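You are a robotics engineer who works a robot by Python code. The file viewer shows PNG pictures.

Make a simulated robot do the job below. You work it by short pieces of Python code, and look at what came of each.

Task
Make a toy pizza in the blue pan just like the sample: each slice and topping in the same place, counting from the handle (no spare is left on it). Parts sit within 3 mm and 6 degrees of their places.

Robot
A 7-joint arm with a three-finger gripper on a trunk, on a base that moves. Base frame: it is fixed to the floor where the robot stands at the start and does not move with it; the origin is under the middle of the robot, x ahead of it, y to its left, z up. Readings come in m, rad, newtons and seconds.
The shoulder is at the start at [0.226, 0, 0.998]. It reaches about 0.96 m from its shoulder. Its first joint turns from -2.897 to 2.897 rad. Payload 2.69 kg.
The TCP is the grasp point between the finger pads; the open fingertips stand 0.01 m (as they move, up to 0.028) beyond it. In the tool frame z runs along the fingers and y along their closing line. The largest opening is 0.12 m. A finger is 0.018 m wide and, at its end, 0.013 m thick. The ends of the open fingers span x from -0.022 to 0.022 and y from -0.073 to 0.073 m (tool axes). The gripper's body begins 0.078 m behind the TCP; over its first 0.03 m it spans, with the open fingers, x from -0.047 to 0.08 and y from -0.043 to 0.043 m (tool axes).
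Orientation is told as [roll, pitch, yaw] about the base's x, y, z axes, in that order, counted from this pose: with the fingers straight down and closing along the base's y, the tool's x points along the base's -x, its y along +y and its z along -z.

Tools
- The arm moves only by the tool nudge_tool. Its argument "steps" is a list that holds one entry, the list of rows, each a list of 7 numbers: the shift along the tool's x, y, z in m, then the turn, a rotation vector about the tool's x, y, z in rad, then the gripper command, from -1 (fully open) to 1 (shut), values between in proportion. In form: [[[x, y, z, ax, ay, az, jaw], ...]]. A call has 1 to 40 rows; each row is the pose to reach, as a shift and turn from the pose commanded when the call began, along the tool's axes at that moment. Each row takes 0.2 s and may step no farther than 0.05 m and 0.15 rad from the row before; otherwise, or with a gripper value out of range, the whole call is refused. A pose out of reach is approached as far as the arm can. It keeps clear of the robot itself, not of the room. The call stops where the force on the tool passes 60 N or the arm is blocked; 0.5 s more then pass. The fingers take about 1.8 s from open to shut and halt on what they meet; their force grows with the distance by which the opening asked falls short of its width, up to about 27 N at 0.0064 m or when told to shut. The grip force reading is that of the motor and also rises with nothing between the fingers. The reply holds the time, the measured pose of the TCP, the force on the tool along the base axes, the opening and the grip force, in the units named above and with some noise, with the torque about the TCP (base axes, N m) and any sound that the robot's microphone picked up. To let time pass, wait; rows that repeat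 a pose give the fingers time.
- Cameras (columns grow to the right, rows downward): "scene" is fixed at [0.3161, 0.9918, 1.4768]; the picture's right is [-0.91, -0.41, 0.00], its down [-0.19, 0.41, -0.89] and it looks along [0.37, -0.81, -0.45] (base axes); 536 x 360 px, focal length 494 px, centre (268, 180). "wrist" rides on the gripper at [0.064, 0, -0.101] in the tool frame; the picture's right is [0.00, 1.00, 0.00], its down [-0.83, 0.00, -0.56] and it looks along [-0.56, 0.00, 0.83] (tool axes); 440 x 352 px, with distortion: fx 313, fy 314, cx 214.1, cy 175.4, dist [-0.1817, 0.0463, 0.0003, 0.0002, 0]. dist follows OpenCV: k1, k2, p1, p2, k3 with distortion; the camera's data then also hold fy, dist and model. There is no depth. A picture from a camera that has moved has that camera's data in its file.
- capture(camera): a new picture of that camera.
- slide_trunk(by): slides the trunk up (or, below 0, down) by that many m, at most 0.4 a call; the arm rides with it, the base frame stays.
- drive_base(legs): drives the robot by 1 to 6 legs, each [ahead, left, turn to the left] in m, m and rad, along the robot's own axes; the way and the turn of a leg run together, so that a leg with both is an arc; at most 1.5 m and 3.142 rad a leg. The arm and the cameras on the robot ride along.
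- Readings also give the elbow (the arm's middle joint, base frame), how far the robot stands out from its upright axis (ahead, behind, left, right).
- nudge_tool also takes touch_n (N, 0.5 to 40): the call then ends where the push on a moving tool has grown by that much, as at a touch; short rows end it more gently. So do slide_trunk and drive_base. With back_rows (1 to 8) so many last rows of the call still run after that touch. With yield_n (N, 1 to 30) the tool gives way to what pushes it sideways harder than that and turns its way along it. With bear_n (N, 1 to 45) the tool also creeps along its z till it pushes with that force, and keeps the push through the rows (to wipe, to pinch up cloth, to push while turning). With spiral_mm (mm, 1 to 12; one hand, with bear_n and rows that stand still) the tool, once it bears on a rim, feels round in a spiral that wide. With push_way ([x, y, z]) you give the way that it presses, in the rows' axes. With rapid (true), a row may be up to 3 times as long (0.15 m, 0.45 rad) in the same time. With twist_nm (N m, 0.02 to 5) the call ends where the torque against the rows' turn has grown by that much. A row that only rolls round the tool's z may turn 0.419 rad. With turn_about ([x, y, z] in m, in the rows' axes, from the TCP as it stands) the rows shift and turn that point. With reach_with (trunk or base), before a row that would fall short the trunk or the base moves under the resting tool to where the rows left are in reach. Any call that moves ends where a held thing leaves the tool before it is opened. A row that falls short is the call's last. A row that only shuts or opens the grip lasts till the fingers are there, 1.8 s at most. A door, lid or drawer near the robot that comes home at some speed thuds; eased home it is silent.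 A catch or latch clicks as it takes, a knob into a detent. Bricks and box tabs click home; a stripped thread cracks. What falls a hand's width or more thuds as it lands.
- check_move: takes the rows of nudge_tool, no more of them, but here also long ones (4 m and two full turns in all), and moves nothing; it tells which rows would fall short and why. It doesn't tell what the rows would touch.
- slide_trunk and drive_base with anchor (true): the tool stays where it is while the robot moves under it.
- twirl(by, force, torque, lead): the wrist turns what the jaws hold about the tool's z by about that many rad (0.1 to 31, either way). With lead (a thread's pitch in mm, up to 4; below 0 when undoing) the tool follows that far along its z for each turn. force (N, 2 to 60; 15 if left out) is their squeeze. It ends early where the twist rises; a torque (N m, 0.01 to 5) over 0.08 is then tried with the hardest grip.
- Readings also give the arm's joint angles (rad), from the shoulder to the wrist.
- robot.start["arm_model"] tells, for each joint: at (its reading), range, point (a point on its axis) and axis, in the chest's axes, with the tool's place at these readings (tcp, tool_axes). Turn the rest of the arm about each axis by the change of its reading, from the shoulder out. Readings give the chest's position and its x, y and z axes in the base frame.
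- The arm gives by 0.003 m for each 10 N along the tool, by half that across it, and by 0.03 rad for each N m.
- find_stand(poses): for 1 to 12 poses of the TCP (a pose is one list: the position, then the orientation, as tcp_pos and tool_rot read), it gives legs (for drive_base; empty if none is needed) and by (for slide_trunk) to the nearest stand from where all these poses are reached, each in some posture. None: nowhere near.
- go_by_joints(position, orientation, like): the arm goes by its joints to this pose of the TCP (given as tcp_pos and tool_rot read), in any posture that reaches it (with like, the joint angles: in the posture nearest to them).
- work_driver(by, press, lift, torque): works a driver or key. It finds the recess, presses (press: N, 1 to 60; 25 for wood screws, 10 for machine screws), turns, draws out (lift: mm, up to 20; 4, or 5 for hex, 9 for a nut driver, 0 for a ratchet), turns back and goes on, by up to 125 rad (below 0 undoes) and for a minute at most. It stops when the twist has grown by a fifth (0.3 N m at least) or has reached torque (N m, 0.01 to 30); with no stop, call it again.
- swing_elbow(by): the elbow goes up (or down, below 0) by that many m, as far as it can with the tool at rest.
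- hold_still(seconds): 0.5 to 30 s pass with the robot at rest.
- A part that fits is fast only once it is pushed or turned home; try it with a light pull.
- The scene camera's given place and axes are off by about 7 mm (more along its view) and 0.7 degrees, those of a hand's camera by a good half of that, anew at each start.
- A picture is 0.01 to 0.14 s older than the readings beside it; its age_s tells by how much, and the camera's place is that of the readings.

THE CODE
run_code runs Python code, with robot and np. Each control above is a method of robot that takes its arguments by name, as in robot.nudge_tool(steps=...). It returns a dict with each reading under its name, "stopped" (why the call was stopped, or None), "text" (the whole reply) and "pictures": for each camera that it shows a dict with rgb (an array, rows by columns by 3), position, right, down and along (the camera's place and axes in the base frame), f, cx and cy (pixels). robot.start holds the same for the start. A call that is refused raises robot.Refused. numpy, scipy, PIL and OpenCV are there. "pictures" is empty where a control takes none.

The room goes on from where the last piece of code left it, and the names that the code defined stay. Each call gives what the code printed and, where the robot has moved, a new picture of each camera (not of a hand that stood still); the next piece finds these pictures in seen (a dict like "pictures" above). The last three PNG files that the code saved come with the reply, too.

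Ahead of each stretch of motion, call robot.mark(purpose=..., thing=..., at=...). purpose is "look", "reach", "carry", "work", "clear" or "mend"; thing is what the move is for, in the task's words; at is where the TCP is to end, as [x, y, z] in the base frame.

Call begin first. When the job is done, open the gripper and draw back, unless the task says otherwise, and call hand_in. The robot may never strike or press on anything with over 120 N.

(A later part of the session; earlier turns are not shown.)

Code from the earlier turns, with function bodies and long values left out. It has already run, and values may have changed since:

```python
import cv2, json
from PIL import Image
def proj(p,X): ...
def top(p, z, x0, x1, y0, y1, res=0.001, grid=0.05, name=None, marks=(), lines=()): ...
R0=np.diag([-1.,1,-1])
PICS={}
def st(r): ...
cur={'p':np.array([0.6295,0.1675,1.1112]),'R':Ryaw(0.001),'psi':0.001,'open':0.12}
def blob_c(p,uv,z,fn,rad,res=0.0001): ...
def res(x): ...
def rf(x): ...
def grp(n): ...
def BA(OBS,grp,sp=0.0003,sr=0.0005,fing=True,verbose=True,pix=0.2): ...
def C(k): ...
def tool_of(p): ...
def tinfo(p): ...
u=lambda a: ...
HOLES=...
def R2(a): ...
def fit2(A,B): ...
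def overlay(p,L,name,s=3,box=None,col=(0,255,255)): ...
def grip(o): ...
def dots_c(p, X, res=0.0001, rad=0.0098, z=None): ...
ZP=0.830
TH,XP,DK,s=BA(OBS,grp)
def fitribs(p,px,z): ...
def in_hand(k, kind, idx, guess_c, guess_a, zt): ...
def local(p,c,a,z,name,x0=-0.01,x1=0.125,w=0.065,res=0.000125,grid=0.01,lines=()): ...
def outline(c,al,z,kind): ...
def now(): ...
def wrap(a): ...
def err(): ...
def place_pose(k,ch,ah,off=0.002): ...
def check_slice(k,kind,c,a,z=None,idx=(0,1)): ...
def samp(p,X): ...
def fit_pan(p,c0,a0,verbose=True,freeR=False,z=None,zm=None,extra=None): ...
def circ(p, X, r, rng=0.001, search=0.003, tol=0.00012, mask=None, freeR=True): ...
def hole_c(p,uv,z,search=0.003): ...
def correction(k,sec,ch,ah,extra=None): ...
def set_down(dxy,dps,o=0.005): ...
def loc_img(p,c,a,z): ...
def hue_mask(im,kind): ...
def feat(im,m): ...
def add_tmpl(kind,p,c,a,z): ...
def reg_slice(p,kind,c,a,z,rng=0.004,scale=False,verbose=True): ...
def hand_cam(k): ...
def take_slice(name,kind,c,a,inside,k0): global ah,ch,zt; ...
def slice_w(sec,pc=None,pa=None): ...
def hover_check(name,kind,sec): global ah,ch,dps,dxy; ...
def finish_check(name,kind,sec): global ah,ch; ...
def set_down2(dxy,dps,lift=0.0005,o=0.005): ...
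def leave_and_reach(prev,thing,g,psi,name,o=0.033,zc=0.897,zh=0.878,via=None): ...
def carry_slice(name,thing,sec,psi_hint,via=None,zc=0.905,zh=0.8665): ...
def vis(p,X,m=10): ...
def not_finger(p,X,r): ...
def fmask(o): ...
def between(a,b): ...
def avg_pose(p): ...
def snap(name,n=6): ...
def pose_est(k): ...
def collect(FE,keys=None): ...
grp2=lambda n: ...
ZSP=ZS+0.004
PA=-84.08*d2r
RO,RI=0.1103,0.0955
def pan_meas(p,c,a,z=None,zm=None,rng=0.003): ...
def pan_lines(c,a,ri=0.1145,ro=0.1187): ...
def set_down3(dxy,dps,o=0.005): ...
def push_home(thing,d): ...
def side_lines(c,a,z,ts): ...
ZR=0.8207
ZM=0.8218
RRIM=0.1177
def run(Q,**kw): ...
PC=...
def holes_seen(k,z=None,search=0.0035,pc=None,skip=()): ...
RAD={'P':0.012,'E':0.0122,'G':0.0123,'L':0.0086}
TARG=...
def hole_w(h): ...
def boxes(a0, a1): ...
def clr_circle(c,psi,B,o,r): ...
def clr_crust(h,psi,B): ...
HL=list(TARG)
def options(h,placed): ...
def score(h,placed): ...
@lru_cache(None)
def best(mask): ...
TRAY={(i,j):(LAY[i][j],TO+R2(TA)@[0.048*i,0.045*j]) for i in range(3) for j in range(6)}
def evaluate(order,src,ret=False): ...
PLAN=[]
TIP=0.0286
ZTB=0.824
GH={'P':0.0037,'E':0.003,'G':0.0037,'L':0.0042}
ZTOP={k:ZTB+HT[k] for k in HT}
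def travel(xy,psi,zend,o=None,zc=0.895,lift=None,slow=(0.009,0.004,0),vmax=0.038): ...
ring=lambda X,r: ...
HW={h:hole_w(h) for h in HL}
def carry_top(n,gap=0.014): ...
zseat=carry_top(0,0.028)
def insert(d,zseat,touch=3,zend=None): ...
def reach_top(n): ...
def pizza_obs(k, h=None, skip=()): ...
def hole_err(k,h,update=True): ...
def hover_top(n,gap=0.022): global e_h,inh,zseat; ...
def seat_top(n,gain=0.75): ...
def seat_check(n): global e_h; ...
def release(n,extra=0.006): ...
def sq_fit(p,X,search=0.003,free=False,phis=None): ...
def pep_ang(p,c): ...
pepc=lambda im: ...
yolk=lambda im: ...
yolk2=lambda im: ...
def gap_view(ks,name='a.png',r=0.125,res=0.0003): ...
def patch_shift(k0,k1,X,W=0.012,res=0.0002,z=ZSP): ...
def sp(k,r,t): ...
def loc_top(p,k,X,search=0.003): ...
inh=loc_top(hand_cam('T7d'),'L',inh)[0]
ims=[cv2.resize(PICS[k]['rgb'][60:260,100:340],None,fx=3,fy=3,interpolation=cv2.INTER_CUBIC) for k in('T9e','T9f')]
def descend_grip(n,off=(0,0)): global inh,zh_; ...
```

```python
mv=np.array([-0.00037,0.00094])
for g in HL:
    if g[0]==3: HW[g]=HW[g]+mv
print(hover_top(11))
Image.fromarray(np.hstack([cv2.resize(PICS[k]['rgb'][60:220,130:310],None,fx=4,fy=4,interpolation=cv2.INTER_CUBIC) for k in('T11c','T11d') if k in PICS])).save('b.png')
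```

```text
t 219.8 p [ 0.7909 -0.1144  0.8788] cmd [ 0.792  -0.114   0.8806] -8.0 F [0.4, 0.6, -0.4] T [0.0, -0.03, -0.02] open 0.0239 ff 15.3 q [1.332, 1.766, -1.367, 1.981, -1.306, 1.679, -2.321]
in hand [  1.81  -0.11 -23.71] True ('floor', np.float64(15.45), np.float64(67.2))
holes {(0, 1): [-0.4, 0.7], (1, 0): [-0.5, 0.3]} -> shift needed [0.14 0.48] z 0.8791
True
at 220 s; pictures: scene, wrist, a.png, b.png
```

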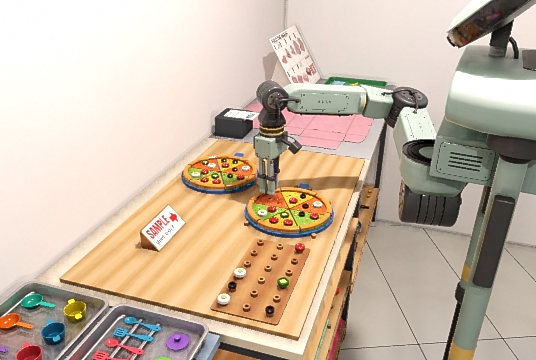

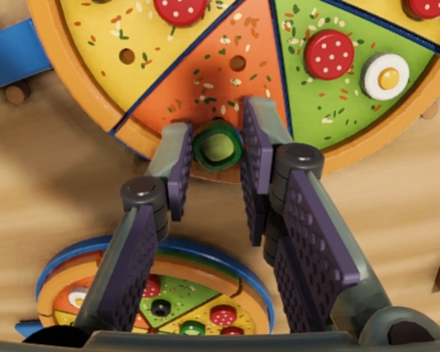

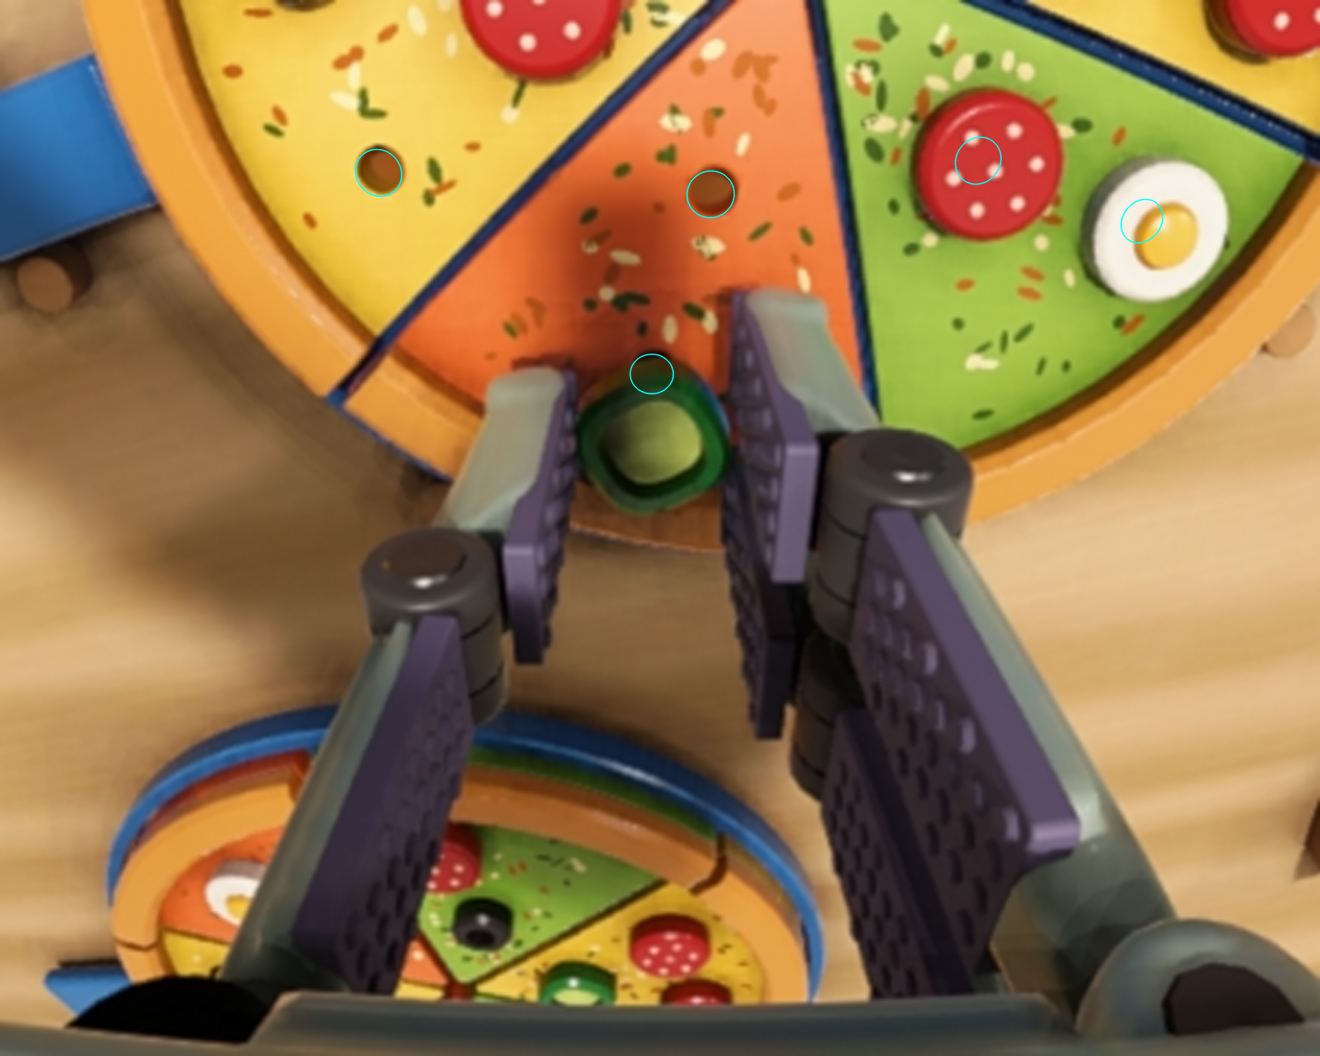

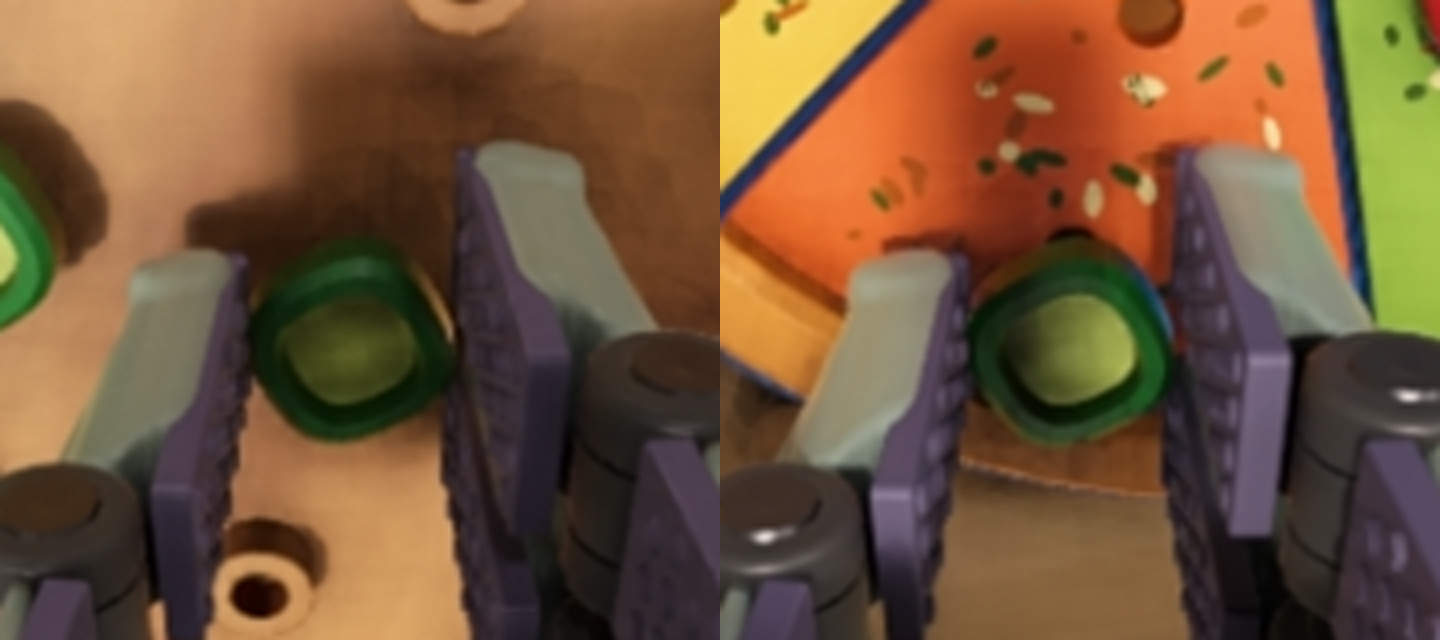

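```python
print(seat_top(11),zseat)
```

```text
t 221.5 p [ 0.7908 -0.1127  0.8666] cmd [ 0.7921 -0.1137  0.8666] -8.0 F [0.9, 0.3, 0.0] T [-0.01, 0.01, -0.01] open 0.0239 ff 15.7 q [1.332, 1.749, -1.391, 1.995, -1.33, 1.662, -2.314]
    ["stopped in row 6: the force on the tool changed by as much as was asked; the commanded pose now lies on the row's line, as far along as the tool got"]
above seat mm 7.0
in hand [  1.8   -0.1  -23.71] True ('floor', np.float64(15.42), np.float64(71.0))
holes {(0, 1): [0.3, 0.2], (1, 0): [1.1, 0.5]} -> shift needed [ 0.6  -0.35] z 0.8656
False 0.8586128482019748
at 221 s; pictures: scene, wrist, b.png
```

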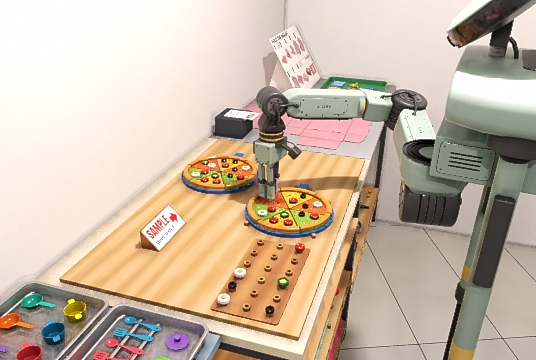

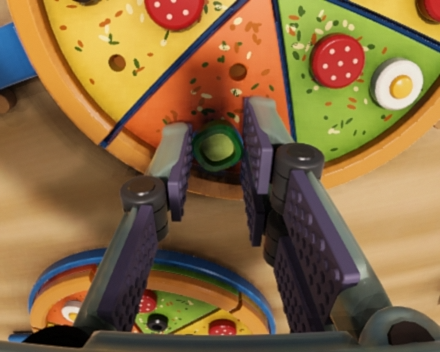

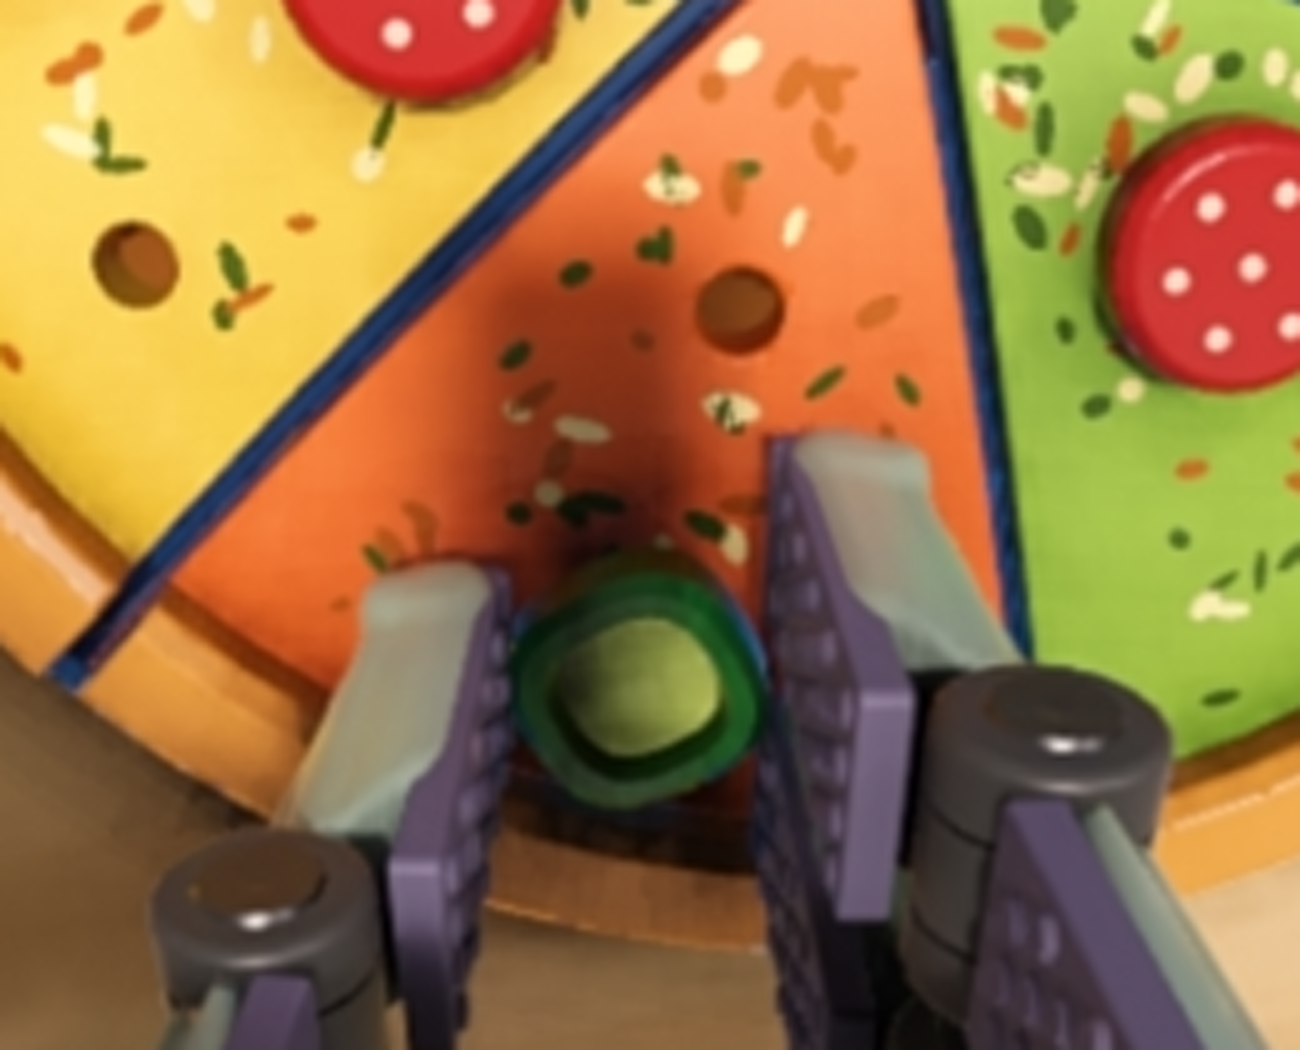

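```python
def slice_view(k,g,W=0.034,res=0.0001,z=ZSP,c=None):
    # up = outward along the slice's axis, centred on hole g
    p=C(k); a=PA+g[0]*np.pi/3; c=HW[g] if c is None else c; n=int(2*W/res); s=W-np.arange(n)*res
    A,B=np.meshgrid(s,s,indexing='ij'); P=np.c_[c+np.c_[A.ravel(),B.ravel()]@R2(a).T,np.full(A.size,z)]
    uv=proj(p,P).astype(np.float32)
    return cv2.remap(p['rgb'],uv[:,0].reshape(A.shape),uv[:,1].reshape(A.shape),cv2.INTER_CUBIC)
def peg_of(k,X):
    t,R=tool_of(PICS[k]); return (t+(R@R0.T)@np.r_[X[:2],X[2]-0.012])[:2]
ref=None; ims=[]
for k,g,X in[('T10e',(1,1),None),('T11d',(1,1),inh),('T11e',(1,1),inh),('T8e',(5,1),np.array([-0.00091,0.00014,-0.02433]))]:
    im=slice_view(k,g); ims.append(im)
L=[np.log(i.astype(np.float32).sum(-1)+30) for i in ims]; L=[cv2.GaussianBlur(l,(0,0),3)-cv2.GaussianBlur(l,(0,0),20) for l in L]
Image.fromarray(np.vstack([np.hstack(ims[:2]),np.hstack(ims[2:])])).save('a.png')
o=circ(C('T10e'),np.r_[HW[(1,1)],ZSP],0.0039); h0=R2(-(PA+np.pi/3))@(o[0][:2]-HW[(1,1)]); print('ref hole',h0*1e3,o[2:])
for i,(k,g,X) in enumerate([('T11d',(1,1),inh),('T11e',(1,1),inh),('T8e',(5,1),np.array([-0.00091,0.00014,-0.02433]))]):
    for box in[(480,600,200,400),(520,660,230,430)]:
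        a=L[0][box[0]:box[1],box[2]:box[3]]; r=cv2.matchTemplate(L[i+1][box[0]-40:box[1]+20,box[2]-40:box[3]+40],a,cv2.TM_CCOEFF_NORMED); j=np.unravel_index(r.argmax(),r.shape)
        sh=-(np.array(j)-40)*1e-4; pg=R2(-(PA+g[0]*np.pi/3))@(peg_of(k,X)-HW[g])
        print(k,'match',round(r.max(),2),'hole - peg (radial, tangential) mm',np.round((h0+sh-pg)*1e3,2))
```

```text
ref hole [-0.3133 -0.7711] (np.float64(0.00783379800053712), np.float64(1.0))
T11d match 0.36 hole - peg (radial, tangential) mm [0.05 0.39]
T11d match 0.85 hole - peg (radial, tangential) mm [0.05 0.49]
T11e match 0.44 hole - peg (radial, tangential) mm [1.06 0.25]
T11e match 0.75 hole - peg (radial, tangential) mm [0.96 0.15]
T8e match 0.38 hole - peg (radial, tangential) mm [1.1  0.08]
T8e match 0.77 hole - peg (radial, tangential) mm [1.1  0.18]
at 221 s; pictures: a.png
```

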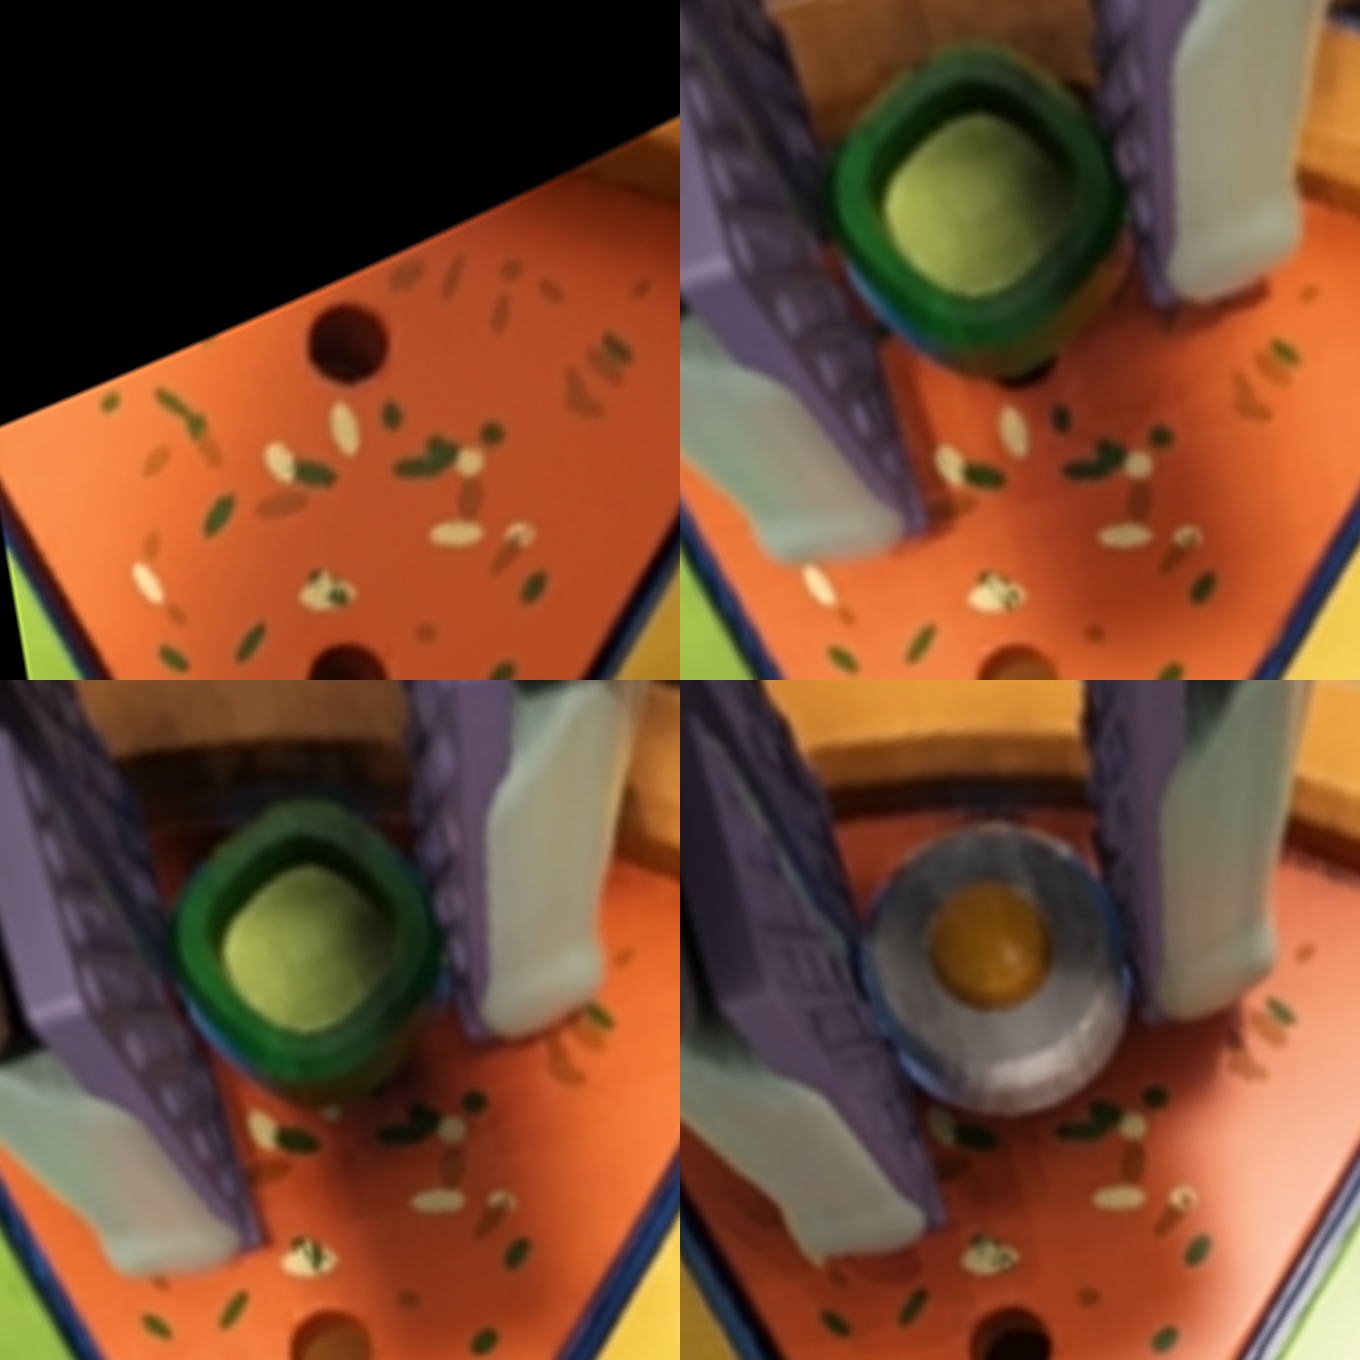

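```python
def rel_shift(k0,k1,pat,tgt):
    D=[]
    for s,r,t in pat:
        X=sp(s,r,t)
        try: sh,cc=patch_shift(k0,k1,X,W=0.007); D.append((s,X,sh,cc)); print(s,r,t,np.round(sh*1e3,2),round(cc,2))
        except Exception as e: print(s,r,t,'fail')
    D=[d for d in D if d[3]>0.8]; c=np.mean([d[1] for d in D],0); A=[];b=[]
    for s,X,sh,cc in D:
        x,y=X-c; A+=[[1,0,x,-y,s==tgt,0],[0,1,y,x,0,s==tgt]]; b+=list(sh)
    A=np.array(A,float); b=np.array(b); v=np.linalg.lstsq(A,b,rcond=None)[0]
    print('slice',tgt,'moved (radial,tang) mm',np.round(R2(-(PA+tgt*np.pi/3))@v[4:]*1e3,2),'scale',round(v[2],4),'rms',round(np.std(A@v-b)*1e3,2)); return v[4:]
rel_shift('T11d','T11e',[(0,.07,.022),(0,.072,.002),(0,.057,.008),(1,.03,0),(1,.05,0),(1,.058,-.013),(1,.072,-.024),(2,.028,-.004),(2,.04,-.013),(2,.066,-.012),(2,.082,-.012)],1)
```

```text
0 0.07 0.022 [ 0.72 -0.3 ] 0.98
0 0.072 0.002 [ 0.67 -0.31] 0.98
0 0.057 0.008 [ 0.77 -0.39] 0.99
1 0.03 0 [1.51 0.04] 0.97
1 0.05 0 [1.57 0.2 ] 0.85
1 0.058 -0.013 fail
1 0.072 -0.024 fail
2 0.028 -0.004 [0.71 0.08] 0.95
2 0.04 -0.013 [0.7  0.06] 0.98
2 0.066 -0.012 [0.82 0.16] 0.98
2 0.082 -0.012 [0.91 0.25] 0.99
slice 1 moved (radial,tang) mm [0.63 0.49] scale 0.0048 rms 0.05
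at 221 s; pictures: none, as the robot has not moved
```

```python
for g in HL:
    if g[0]==1: HW[g]=HW[g]+np.array([0.0008,0.0002])
PICS['T11e0']=PICS['T11e']; DK['T11e0']=np.zeros(6)
x,y=cur['p'][:2]+[0.0002,0]; z0=cur['p'][2]
run([[x,y,z,cur['psi'],cur['open']] for z in np.arange(z0-0.001,zseat-0.0035,-0.0015)],touch_n=3.5)
print(seat_check(11))
rel_shift('T11e0','T11e',[(0,.07,.022),(0,.072,.002),(0,.057,.008),(1,.03,0),(1,.05,0),(2,.028,-.004),(2,.04,-.013),(2,.066,-.012),(2,.082,-.012)],1)
```

```text
t 223.5 p [ 0.7915 -0.1148  0.8591] cmd [ 0.7923 -0.1137  0.8591] -8.0 F [-0.3, 0.1, 0.5] T [-0.01, -0.02, -0.03] open 0.0239 ff 15.5 q [1.33, 1.742, -1.403, 1.997, -1.344, 1.653, -2.314]
    ["stopped in row 7: the force on the tool changed by as much as was asked; the commanded pose now lies on the row's line, as far along as the tool got"]
above seat mm 1.2
in hand [  1.77  -0.08 -23.71] True ('floor', np.float64(15.42), np.float64(74.8))
holes {(0, 1): [-0.0, -0.4], (1, 0): [0.3, -0.2]} -> shift needed [ 0.47 -0.01] z 0.8598
True
0 0.07 0.022 [-0.29 -0.6 ] 0.99
0 0.072 0.002 [-0.42 -0.67] 0.99
0 0.057 0.008 [-0.4  -0.58] 0.99
1 0.03 0 [-0.03 -0.42] 0.99
1 0.05 0 [ 0.05 -0.54] 0.91
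2 0.028 -0.004 [-0.4  -0.21] 0.93
2 0.04 -0.013 [-0.27 -0.19] 0.99
2 0.066 -0.012 [-0.19 -0.1 ] 0.98
2 0.082 -0.012 [-0.15 -0.07] 0.99
slice 1 moved (radial,tang) mm [0.33 0.02] scale 0.0052 rms 0.02
at 223 s; pictures: scene, wrist, b.png
```

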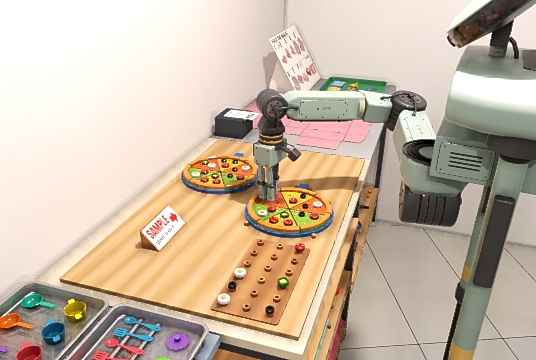

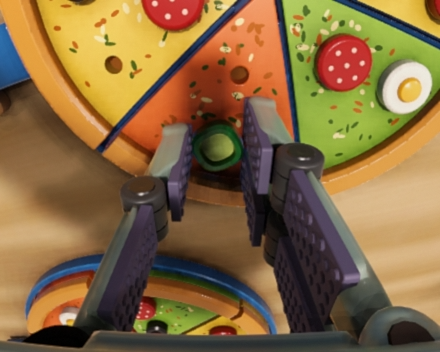

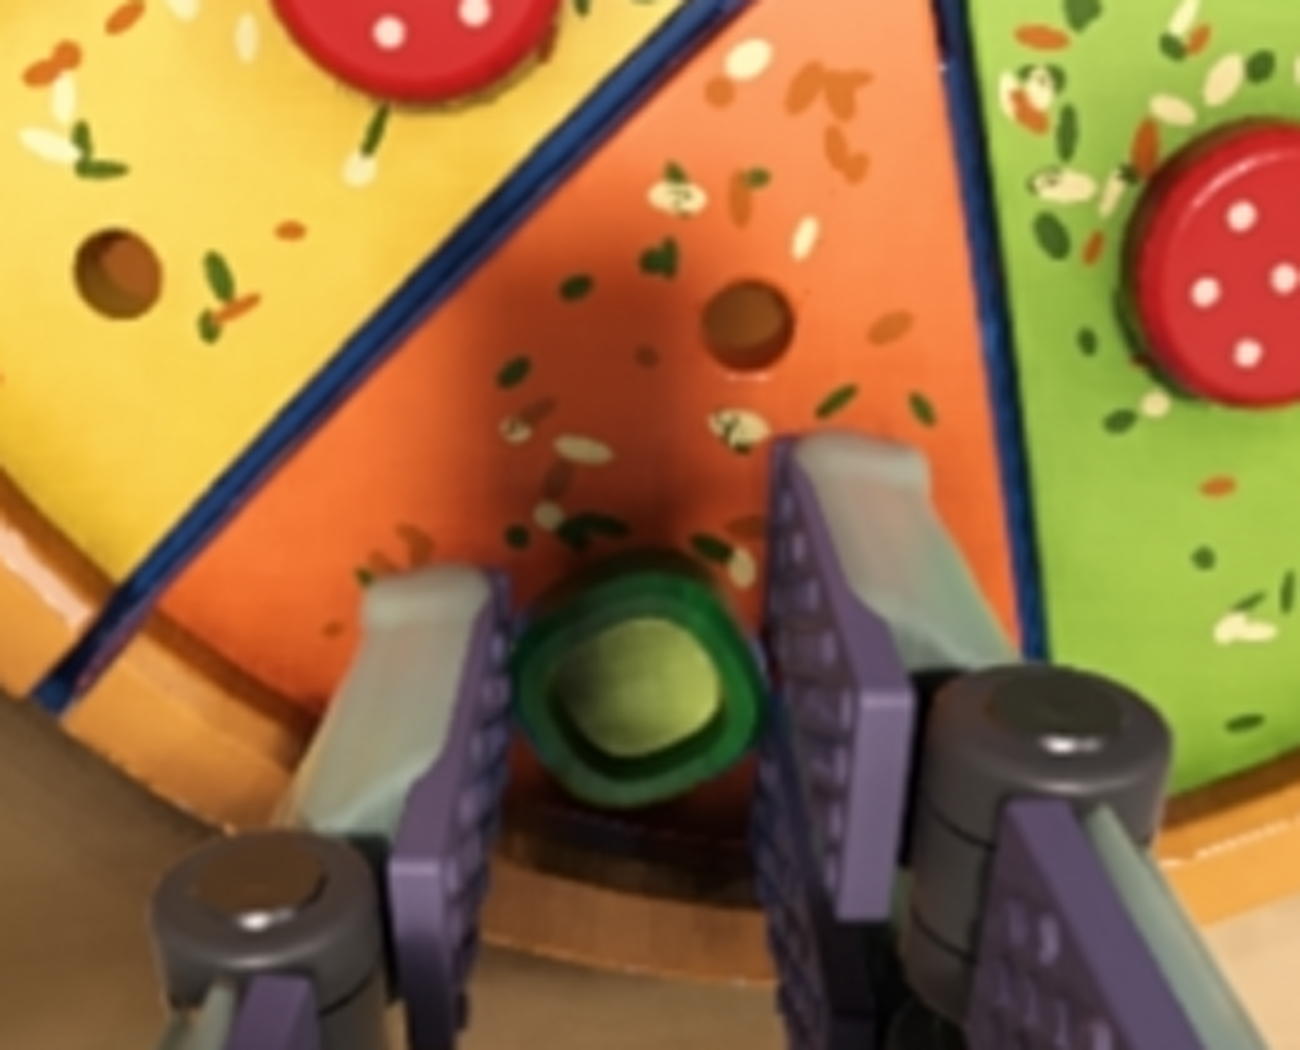

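```python
for g in HL:
    if g[0]==1: HW[g]=HW[g]+0.00033*u(PA+np.pi/3)
if release(11,extra=0.004):
    reach_top(12)
    if descend_grip(12): print(hover_top(12))
Image.fromarray(np.hstack([cv2.resize(PICS[k]['rgb'][60:220,130:310],None,fx=3,fy=3,interpolation=cv2.INTER_CUBIC) for k in('T11f','T12a','T12c') if k in PICS])).save('b.png')
```

```text
t 224.0 p [ 0.7915 -0.1148  0.8591] cmd [ 0.7923 -0.1137  0.8591] -8.0 F [0.8, 0.3, -0.2] T [-0.02, 0.02, 0.01] open 0.0278 ff 0.1 q [1.332, 1.742, -1.403, 1.997, -1.344, 1.653, -2.314]
    ['mean force: [0.15, 0.27, 0.46]']
after release moved [-0.05 -0.02] True ('floor', np.float64(15.46), np.float64(71.3))
t 227.2 p [0.7138 0.2188 0.873 ] cmd [0.7152 0.2185 0.873 ] -12.0 F [-0.4, -0.5, -0.5] T [0.04, 0.02, -0.01] open 0.0331 ff 0.1 q [0.593, 1.892, -1.414, 2.138, -1.216, 1.529, -1.372]
top [0.7147 0.2186 0.831 ] True ('yolk', np.float64(11.23), 'rim', [-0.13, -0.08], np.float64(0.88)) corr [ 0.5 -0.2]
t 228.3 p [0.7144 0.219  0.8564] cmd [0.7156 0.2183 0.8555] -12.0 F [0.4, 1.1, -0.2] T [0.01, 0.0, 0.03] open 0.0331 ff 0.1 q [0.592, 1.873, -1.449, 2.152, -1.253, 1.504, -1.367]
at grip True ('yolk', np.float64(11.4), 'rim', [-0.18, -0.03], np.float64(0.93)) off [-0.6  0.2]
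t 229.0 p [0.7143 0.2191 0.8563] cmd [0.7156 0.2183 0.8555] -12.0 F [-0.4, 0.3, 0.1] T [-0.01, 0.0, -0.03] open 0.024 ff 16.9 q [0.592, 1.873, -1.45, 2.152, -1.253, 1.504, -1.361]
    ['mean force: [0.13, 0.09, 0.27]']
in hand [ -0.59   0.08 -24.55] True ('yolk', np.float64(11.49), 'rim', [-0.12, -0.05], np.float64(0.83))
t 232.5 p [ 0.7637 -0.1018  0.8805] cmd [ 0.7646 -0.1007  0.8804] -12.0 F [-0.6, 0.5, 0.2] T [-0.01, 0.0, -0.03] open 0.024 ff 16.7 q [1.374, 1.759, -1.335, 2.084, -1.29, 1.679, -2.182]
in hand [ -0.67   0.16 -24.55] True ('yolk', np.float64(11.32), 'rim', [0.26, 0.02], np.float64(0.76))
holes {(0, 1): [-0.2, -0.7]} -> shift needed [-0.42 -0.07] z 0.8809
True
at 233 s; pictures: scene, wrist, a.png, b.png
```

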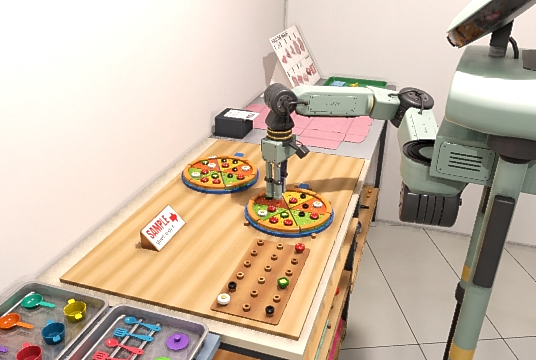

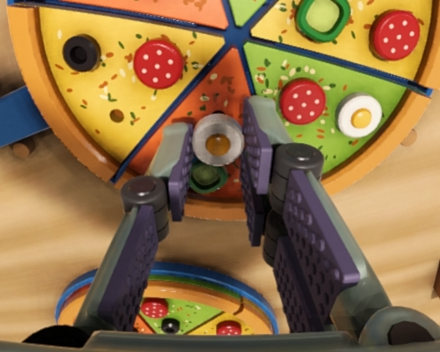

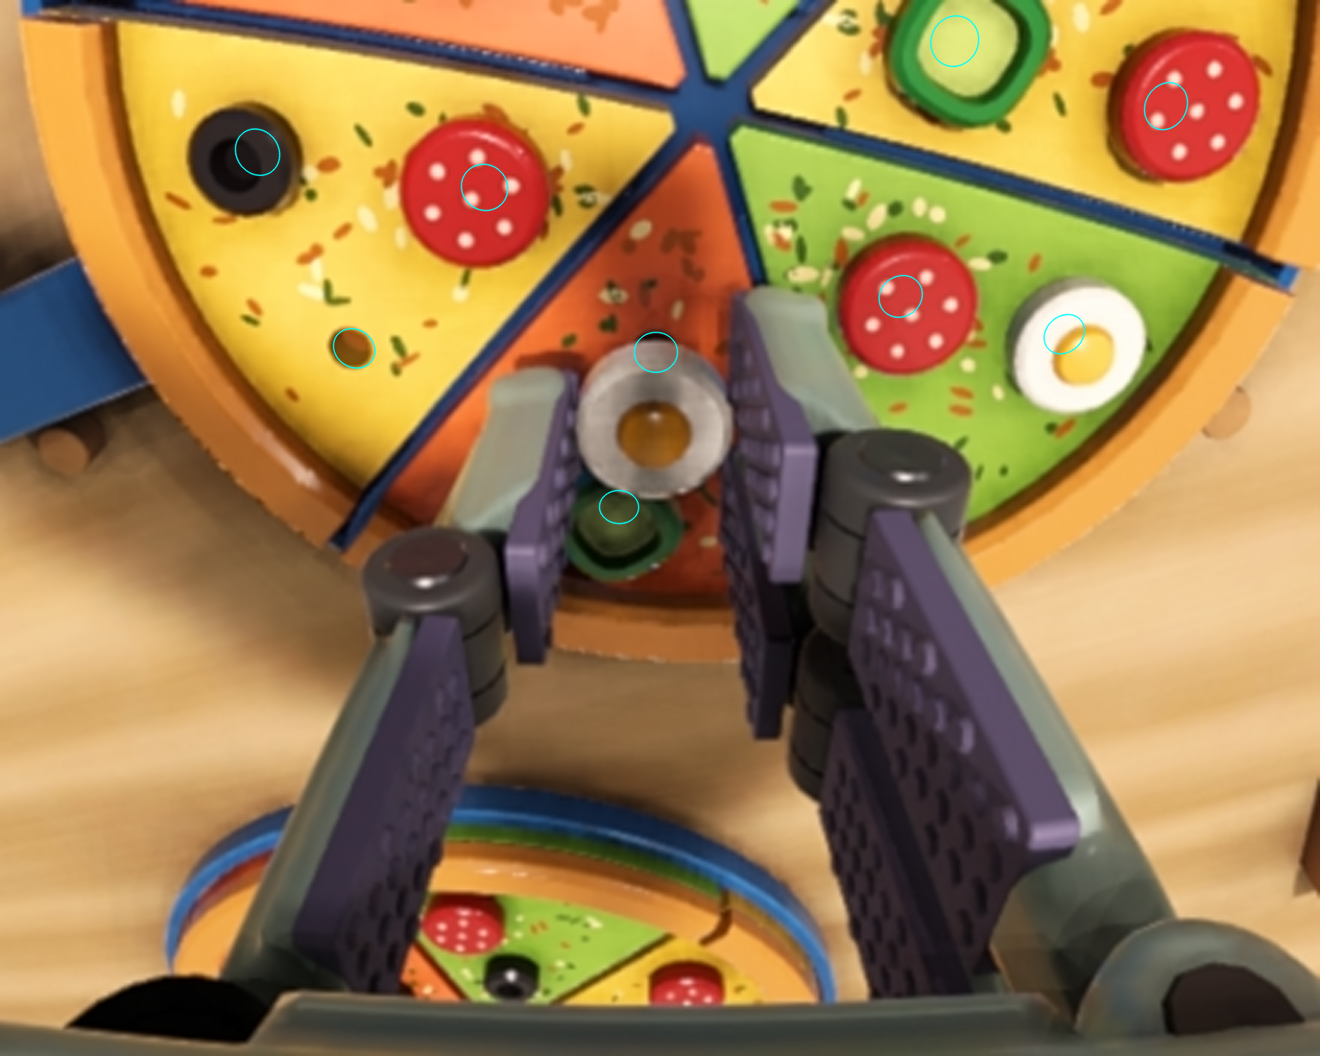

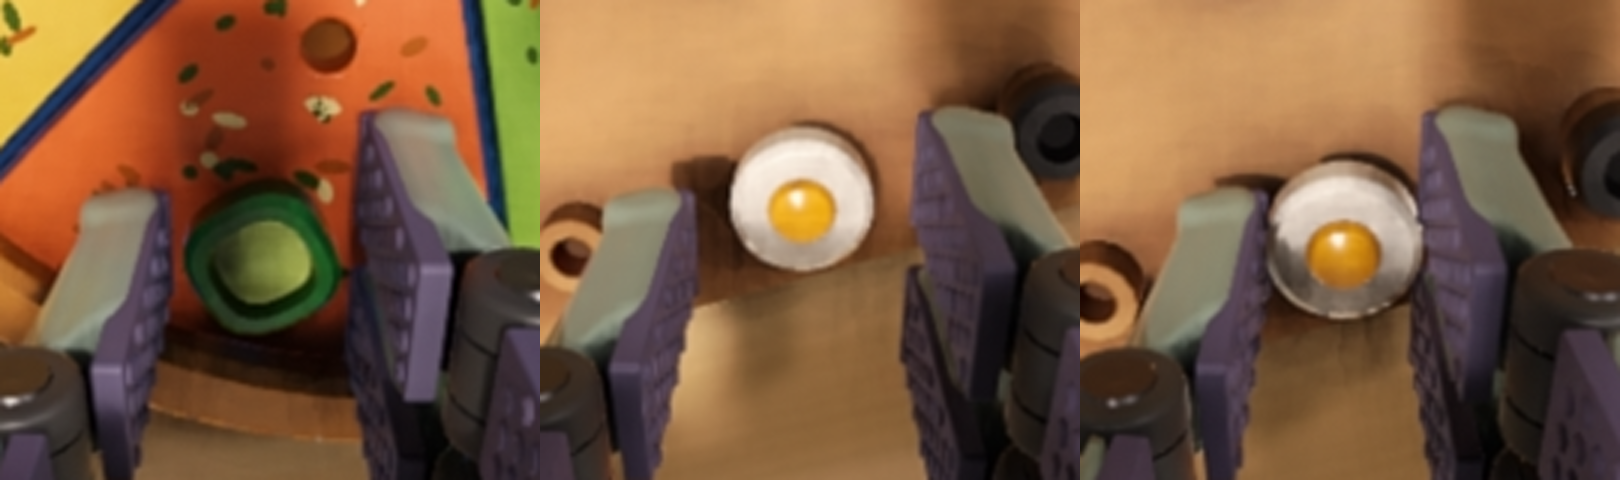

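```python
print(seat_top(12,gain=1.0),zseat)
```

```text
t 235.1 p [ 0.7624 -0.1009  0.8589] cmd [ 0.7642 -0.1007  0.8589] -12.0 F [0.3, 0.3, 0.5] T [0.02, -0.03, 0.0] open 0.024 ff 16.2 q [1.377, 1.733, -1.377, 2.105, -1.332, 1.653, -2.176]
    ["stopped in row 9: the force on the tool changed by as much as was asked; the commanded pose now lies on the row's line, as far along as the tool got"]
above seat mm -0.0
in hand [ -0.76   0.14 -24.55] True ('yolk', np.float64(11.18), 'rim', [0.14, 0.01], np.float64(0.92))
holes {(0, 1): [-0.7, 0.2]} -> shift needed [-0.38  0.26] z 0.8584
True 0.8584474932936329
at 235 s; pictures: scene, wrist, b.png
```

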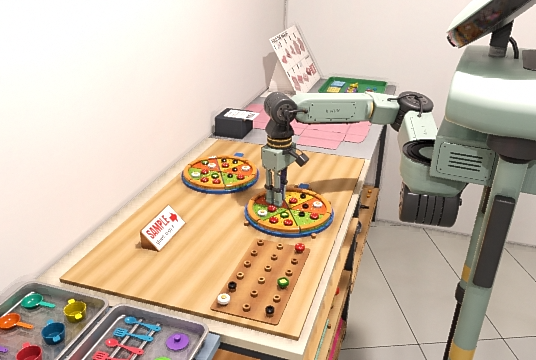

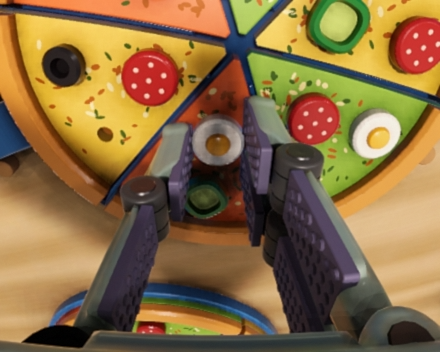

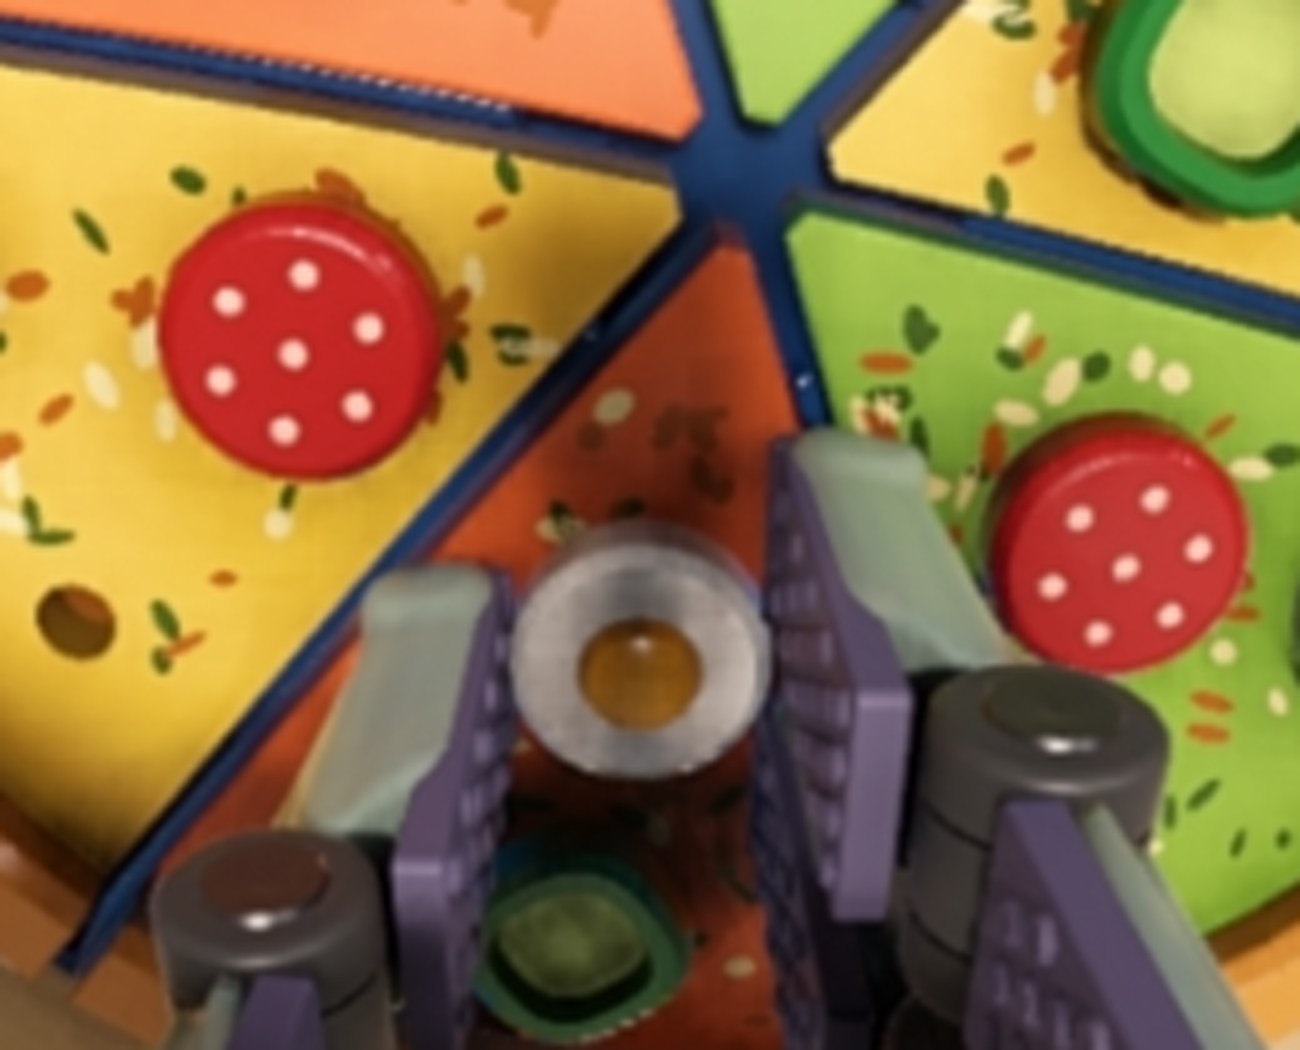

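```python
print('ZR',ZR,'ZM',ZM,'ZP',ZP,'RRIM',RRIM,'RO',RO,'RI',RI,'HOLES',HOLES)
ims=[]
for k in('T12d','T12e'):
    L=[np.array([PC+0.004*u(PA+np.pi/6+j*np.pi/3),PC+0.06*u(PA+np.pi/6+j*np.pi/3)]) for j in range(6)]
    im=top(C(k),ZSP,PC[0]-.03,PC[0]+.05,PC[1]-.04,PC[1]+.04,0.0001,grid=0,marks=[PC]); ims.append((255*(im/255.)**0.7).astype(np.uint8))
Image.fromarray(np.hstack(ims)).save('a.png')
```

```text
ZR 0.8207 ZM 0.8218 ZP 0.83 RRIM 0.1177 RO 0.1103 RI 0.0955 HOLES {'Y': array([[ 0.0388,  0.    ],
       [ 0.0728,  0.019 ],
       [ 0.0728, -0.019 ]]), 'O': array([[0.0428, 0.    ],
       [0.0767, 0.    ]]), 'G': array([[0.0464, 0.    ],
       [0.0744, 0.0169]])}
at 235 s; pictures: a.png
```

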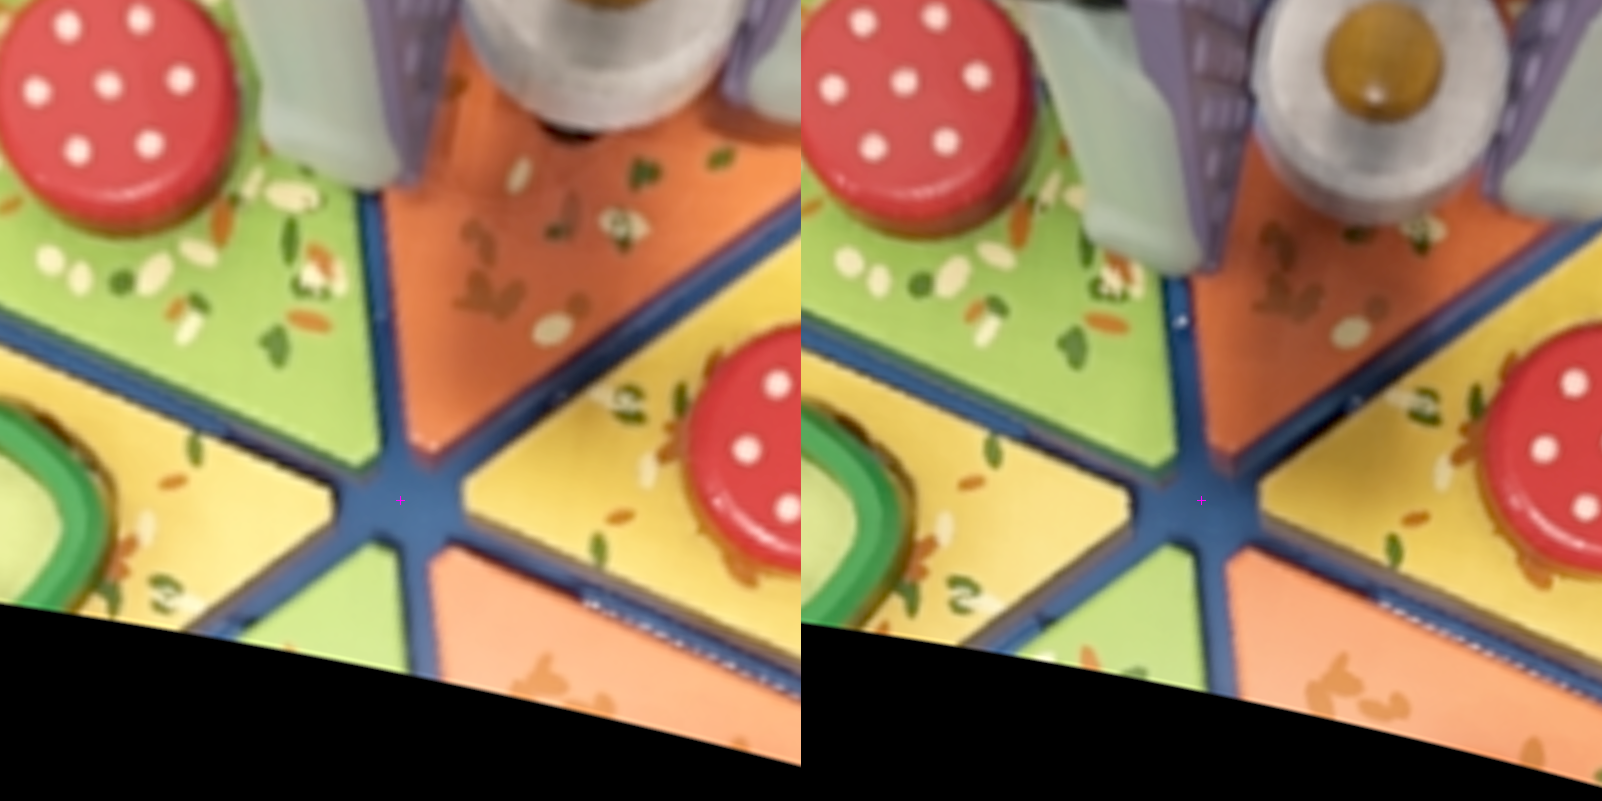

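```python
if release(12,extra=0.005):
    reach_top(13)
    if descend_grip(13): print(hover_top(13))
Image.fromarray(np.hstack([cv2.resize(PICS[k]['rgb'][60:220,130:310],None,fx=3,fy=3,interpolation=cv2.INTER_CUBIC) for k in('T12f','T13a','T13c') if k in PICS])).save('b.png')
```

```text
t 235.6 p [ 0.7623 -0.101   0.8588] cmd [ 0.7642 -0.1007  0.8589] -12.0 F [0.3, -0.7, -0.1] T [0.01, 0.0, -0.02] open 0.0288 ff 0.0 q [1.377, 1.733, -1.377, 2.105, -1.332, 1.653, -2.176]
    ['mean force: [0.15, -0.1, -0.15]']
after release moved [-0.06 -0.01] True ('yolk', np.float64(11.27), 'rim', [0.11, 0.01], np.float64(0.94))
t 239.0 p [0.7091 0.2625 0.8717] cmd [0.7105 0.2633 0.873 ] -12.0 F [-0.3, -0.1, -0.1] T [-0.01, 0.01, 0.02] open 0.0288 ff 0.0 q [0.456, 1.902, -1.442, 2.066, -1.218, 1.525, -1.304]
top [0.7086 0.2631 0.833 ] True ('hole', np.float64(8.44), np.float64(0.94)) corr [-1.1 -0.2]
t 240.1 p [0.7098 0.2628 0.8572] cmd [0.7095 0.2631 0.8576] -12.0 F [-0.4, -0.4, 0.4] T [0.0, -0.03, 0.02] open 0.0288 ff 0.0 q [0.454, 1.887, -1.47, 2.082, -1.246, 1.504, -1.295]
at grip True ('hole', np.float64(8.33), np.float64(0.94)) off [-0.5 -0.1]
t 241.2 p [0.7085 0.2627 0.8571] cmd [0.7095 0.2631 0.8576] -12.0 F [0.6, -0.9, 3.5] T [-0.05, 0.01, -0.01] open 0.0158 ff 15.1 q [0.454, 1.887, -1.468, 2.082, -1.244, 1.506, -1.297]
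    ['mean force: [0.1, -0.51, 1.31]']
in hand [ -0.84  -0.08 -24.37] True ('hole', np.float64(8.51), np.float64(0.9))
t 242.3 p [0.7082 0.2639 0.865 ] cmd [0.7095 0.2631 0.865 ] -12.0 F [-0.9, 0.1, 0.2] T [-0.01, -0.01, -0.02] open 0.0104 ff 0.1 q [0.454, 1.895, -1.45, 2.075, -1.229, 1.517, -1.299]
    ['stopped in row 4: the held thing left the tool; the commanded pose is now the measured one']
in hand [ -4.28  -0.75 -24.37] True ('hole', np.float64(7.92), np.float64(0.79))
HAND CHECK FAILED
False
at 242 s; pictures: scene, wrist, b.png
```

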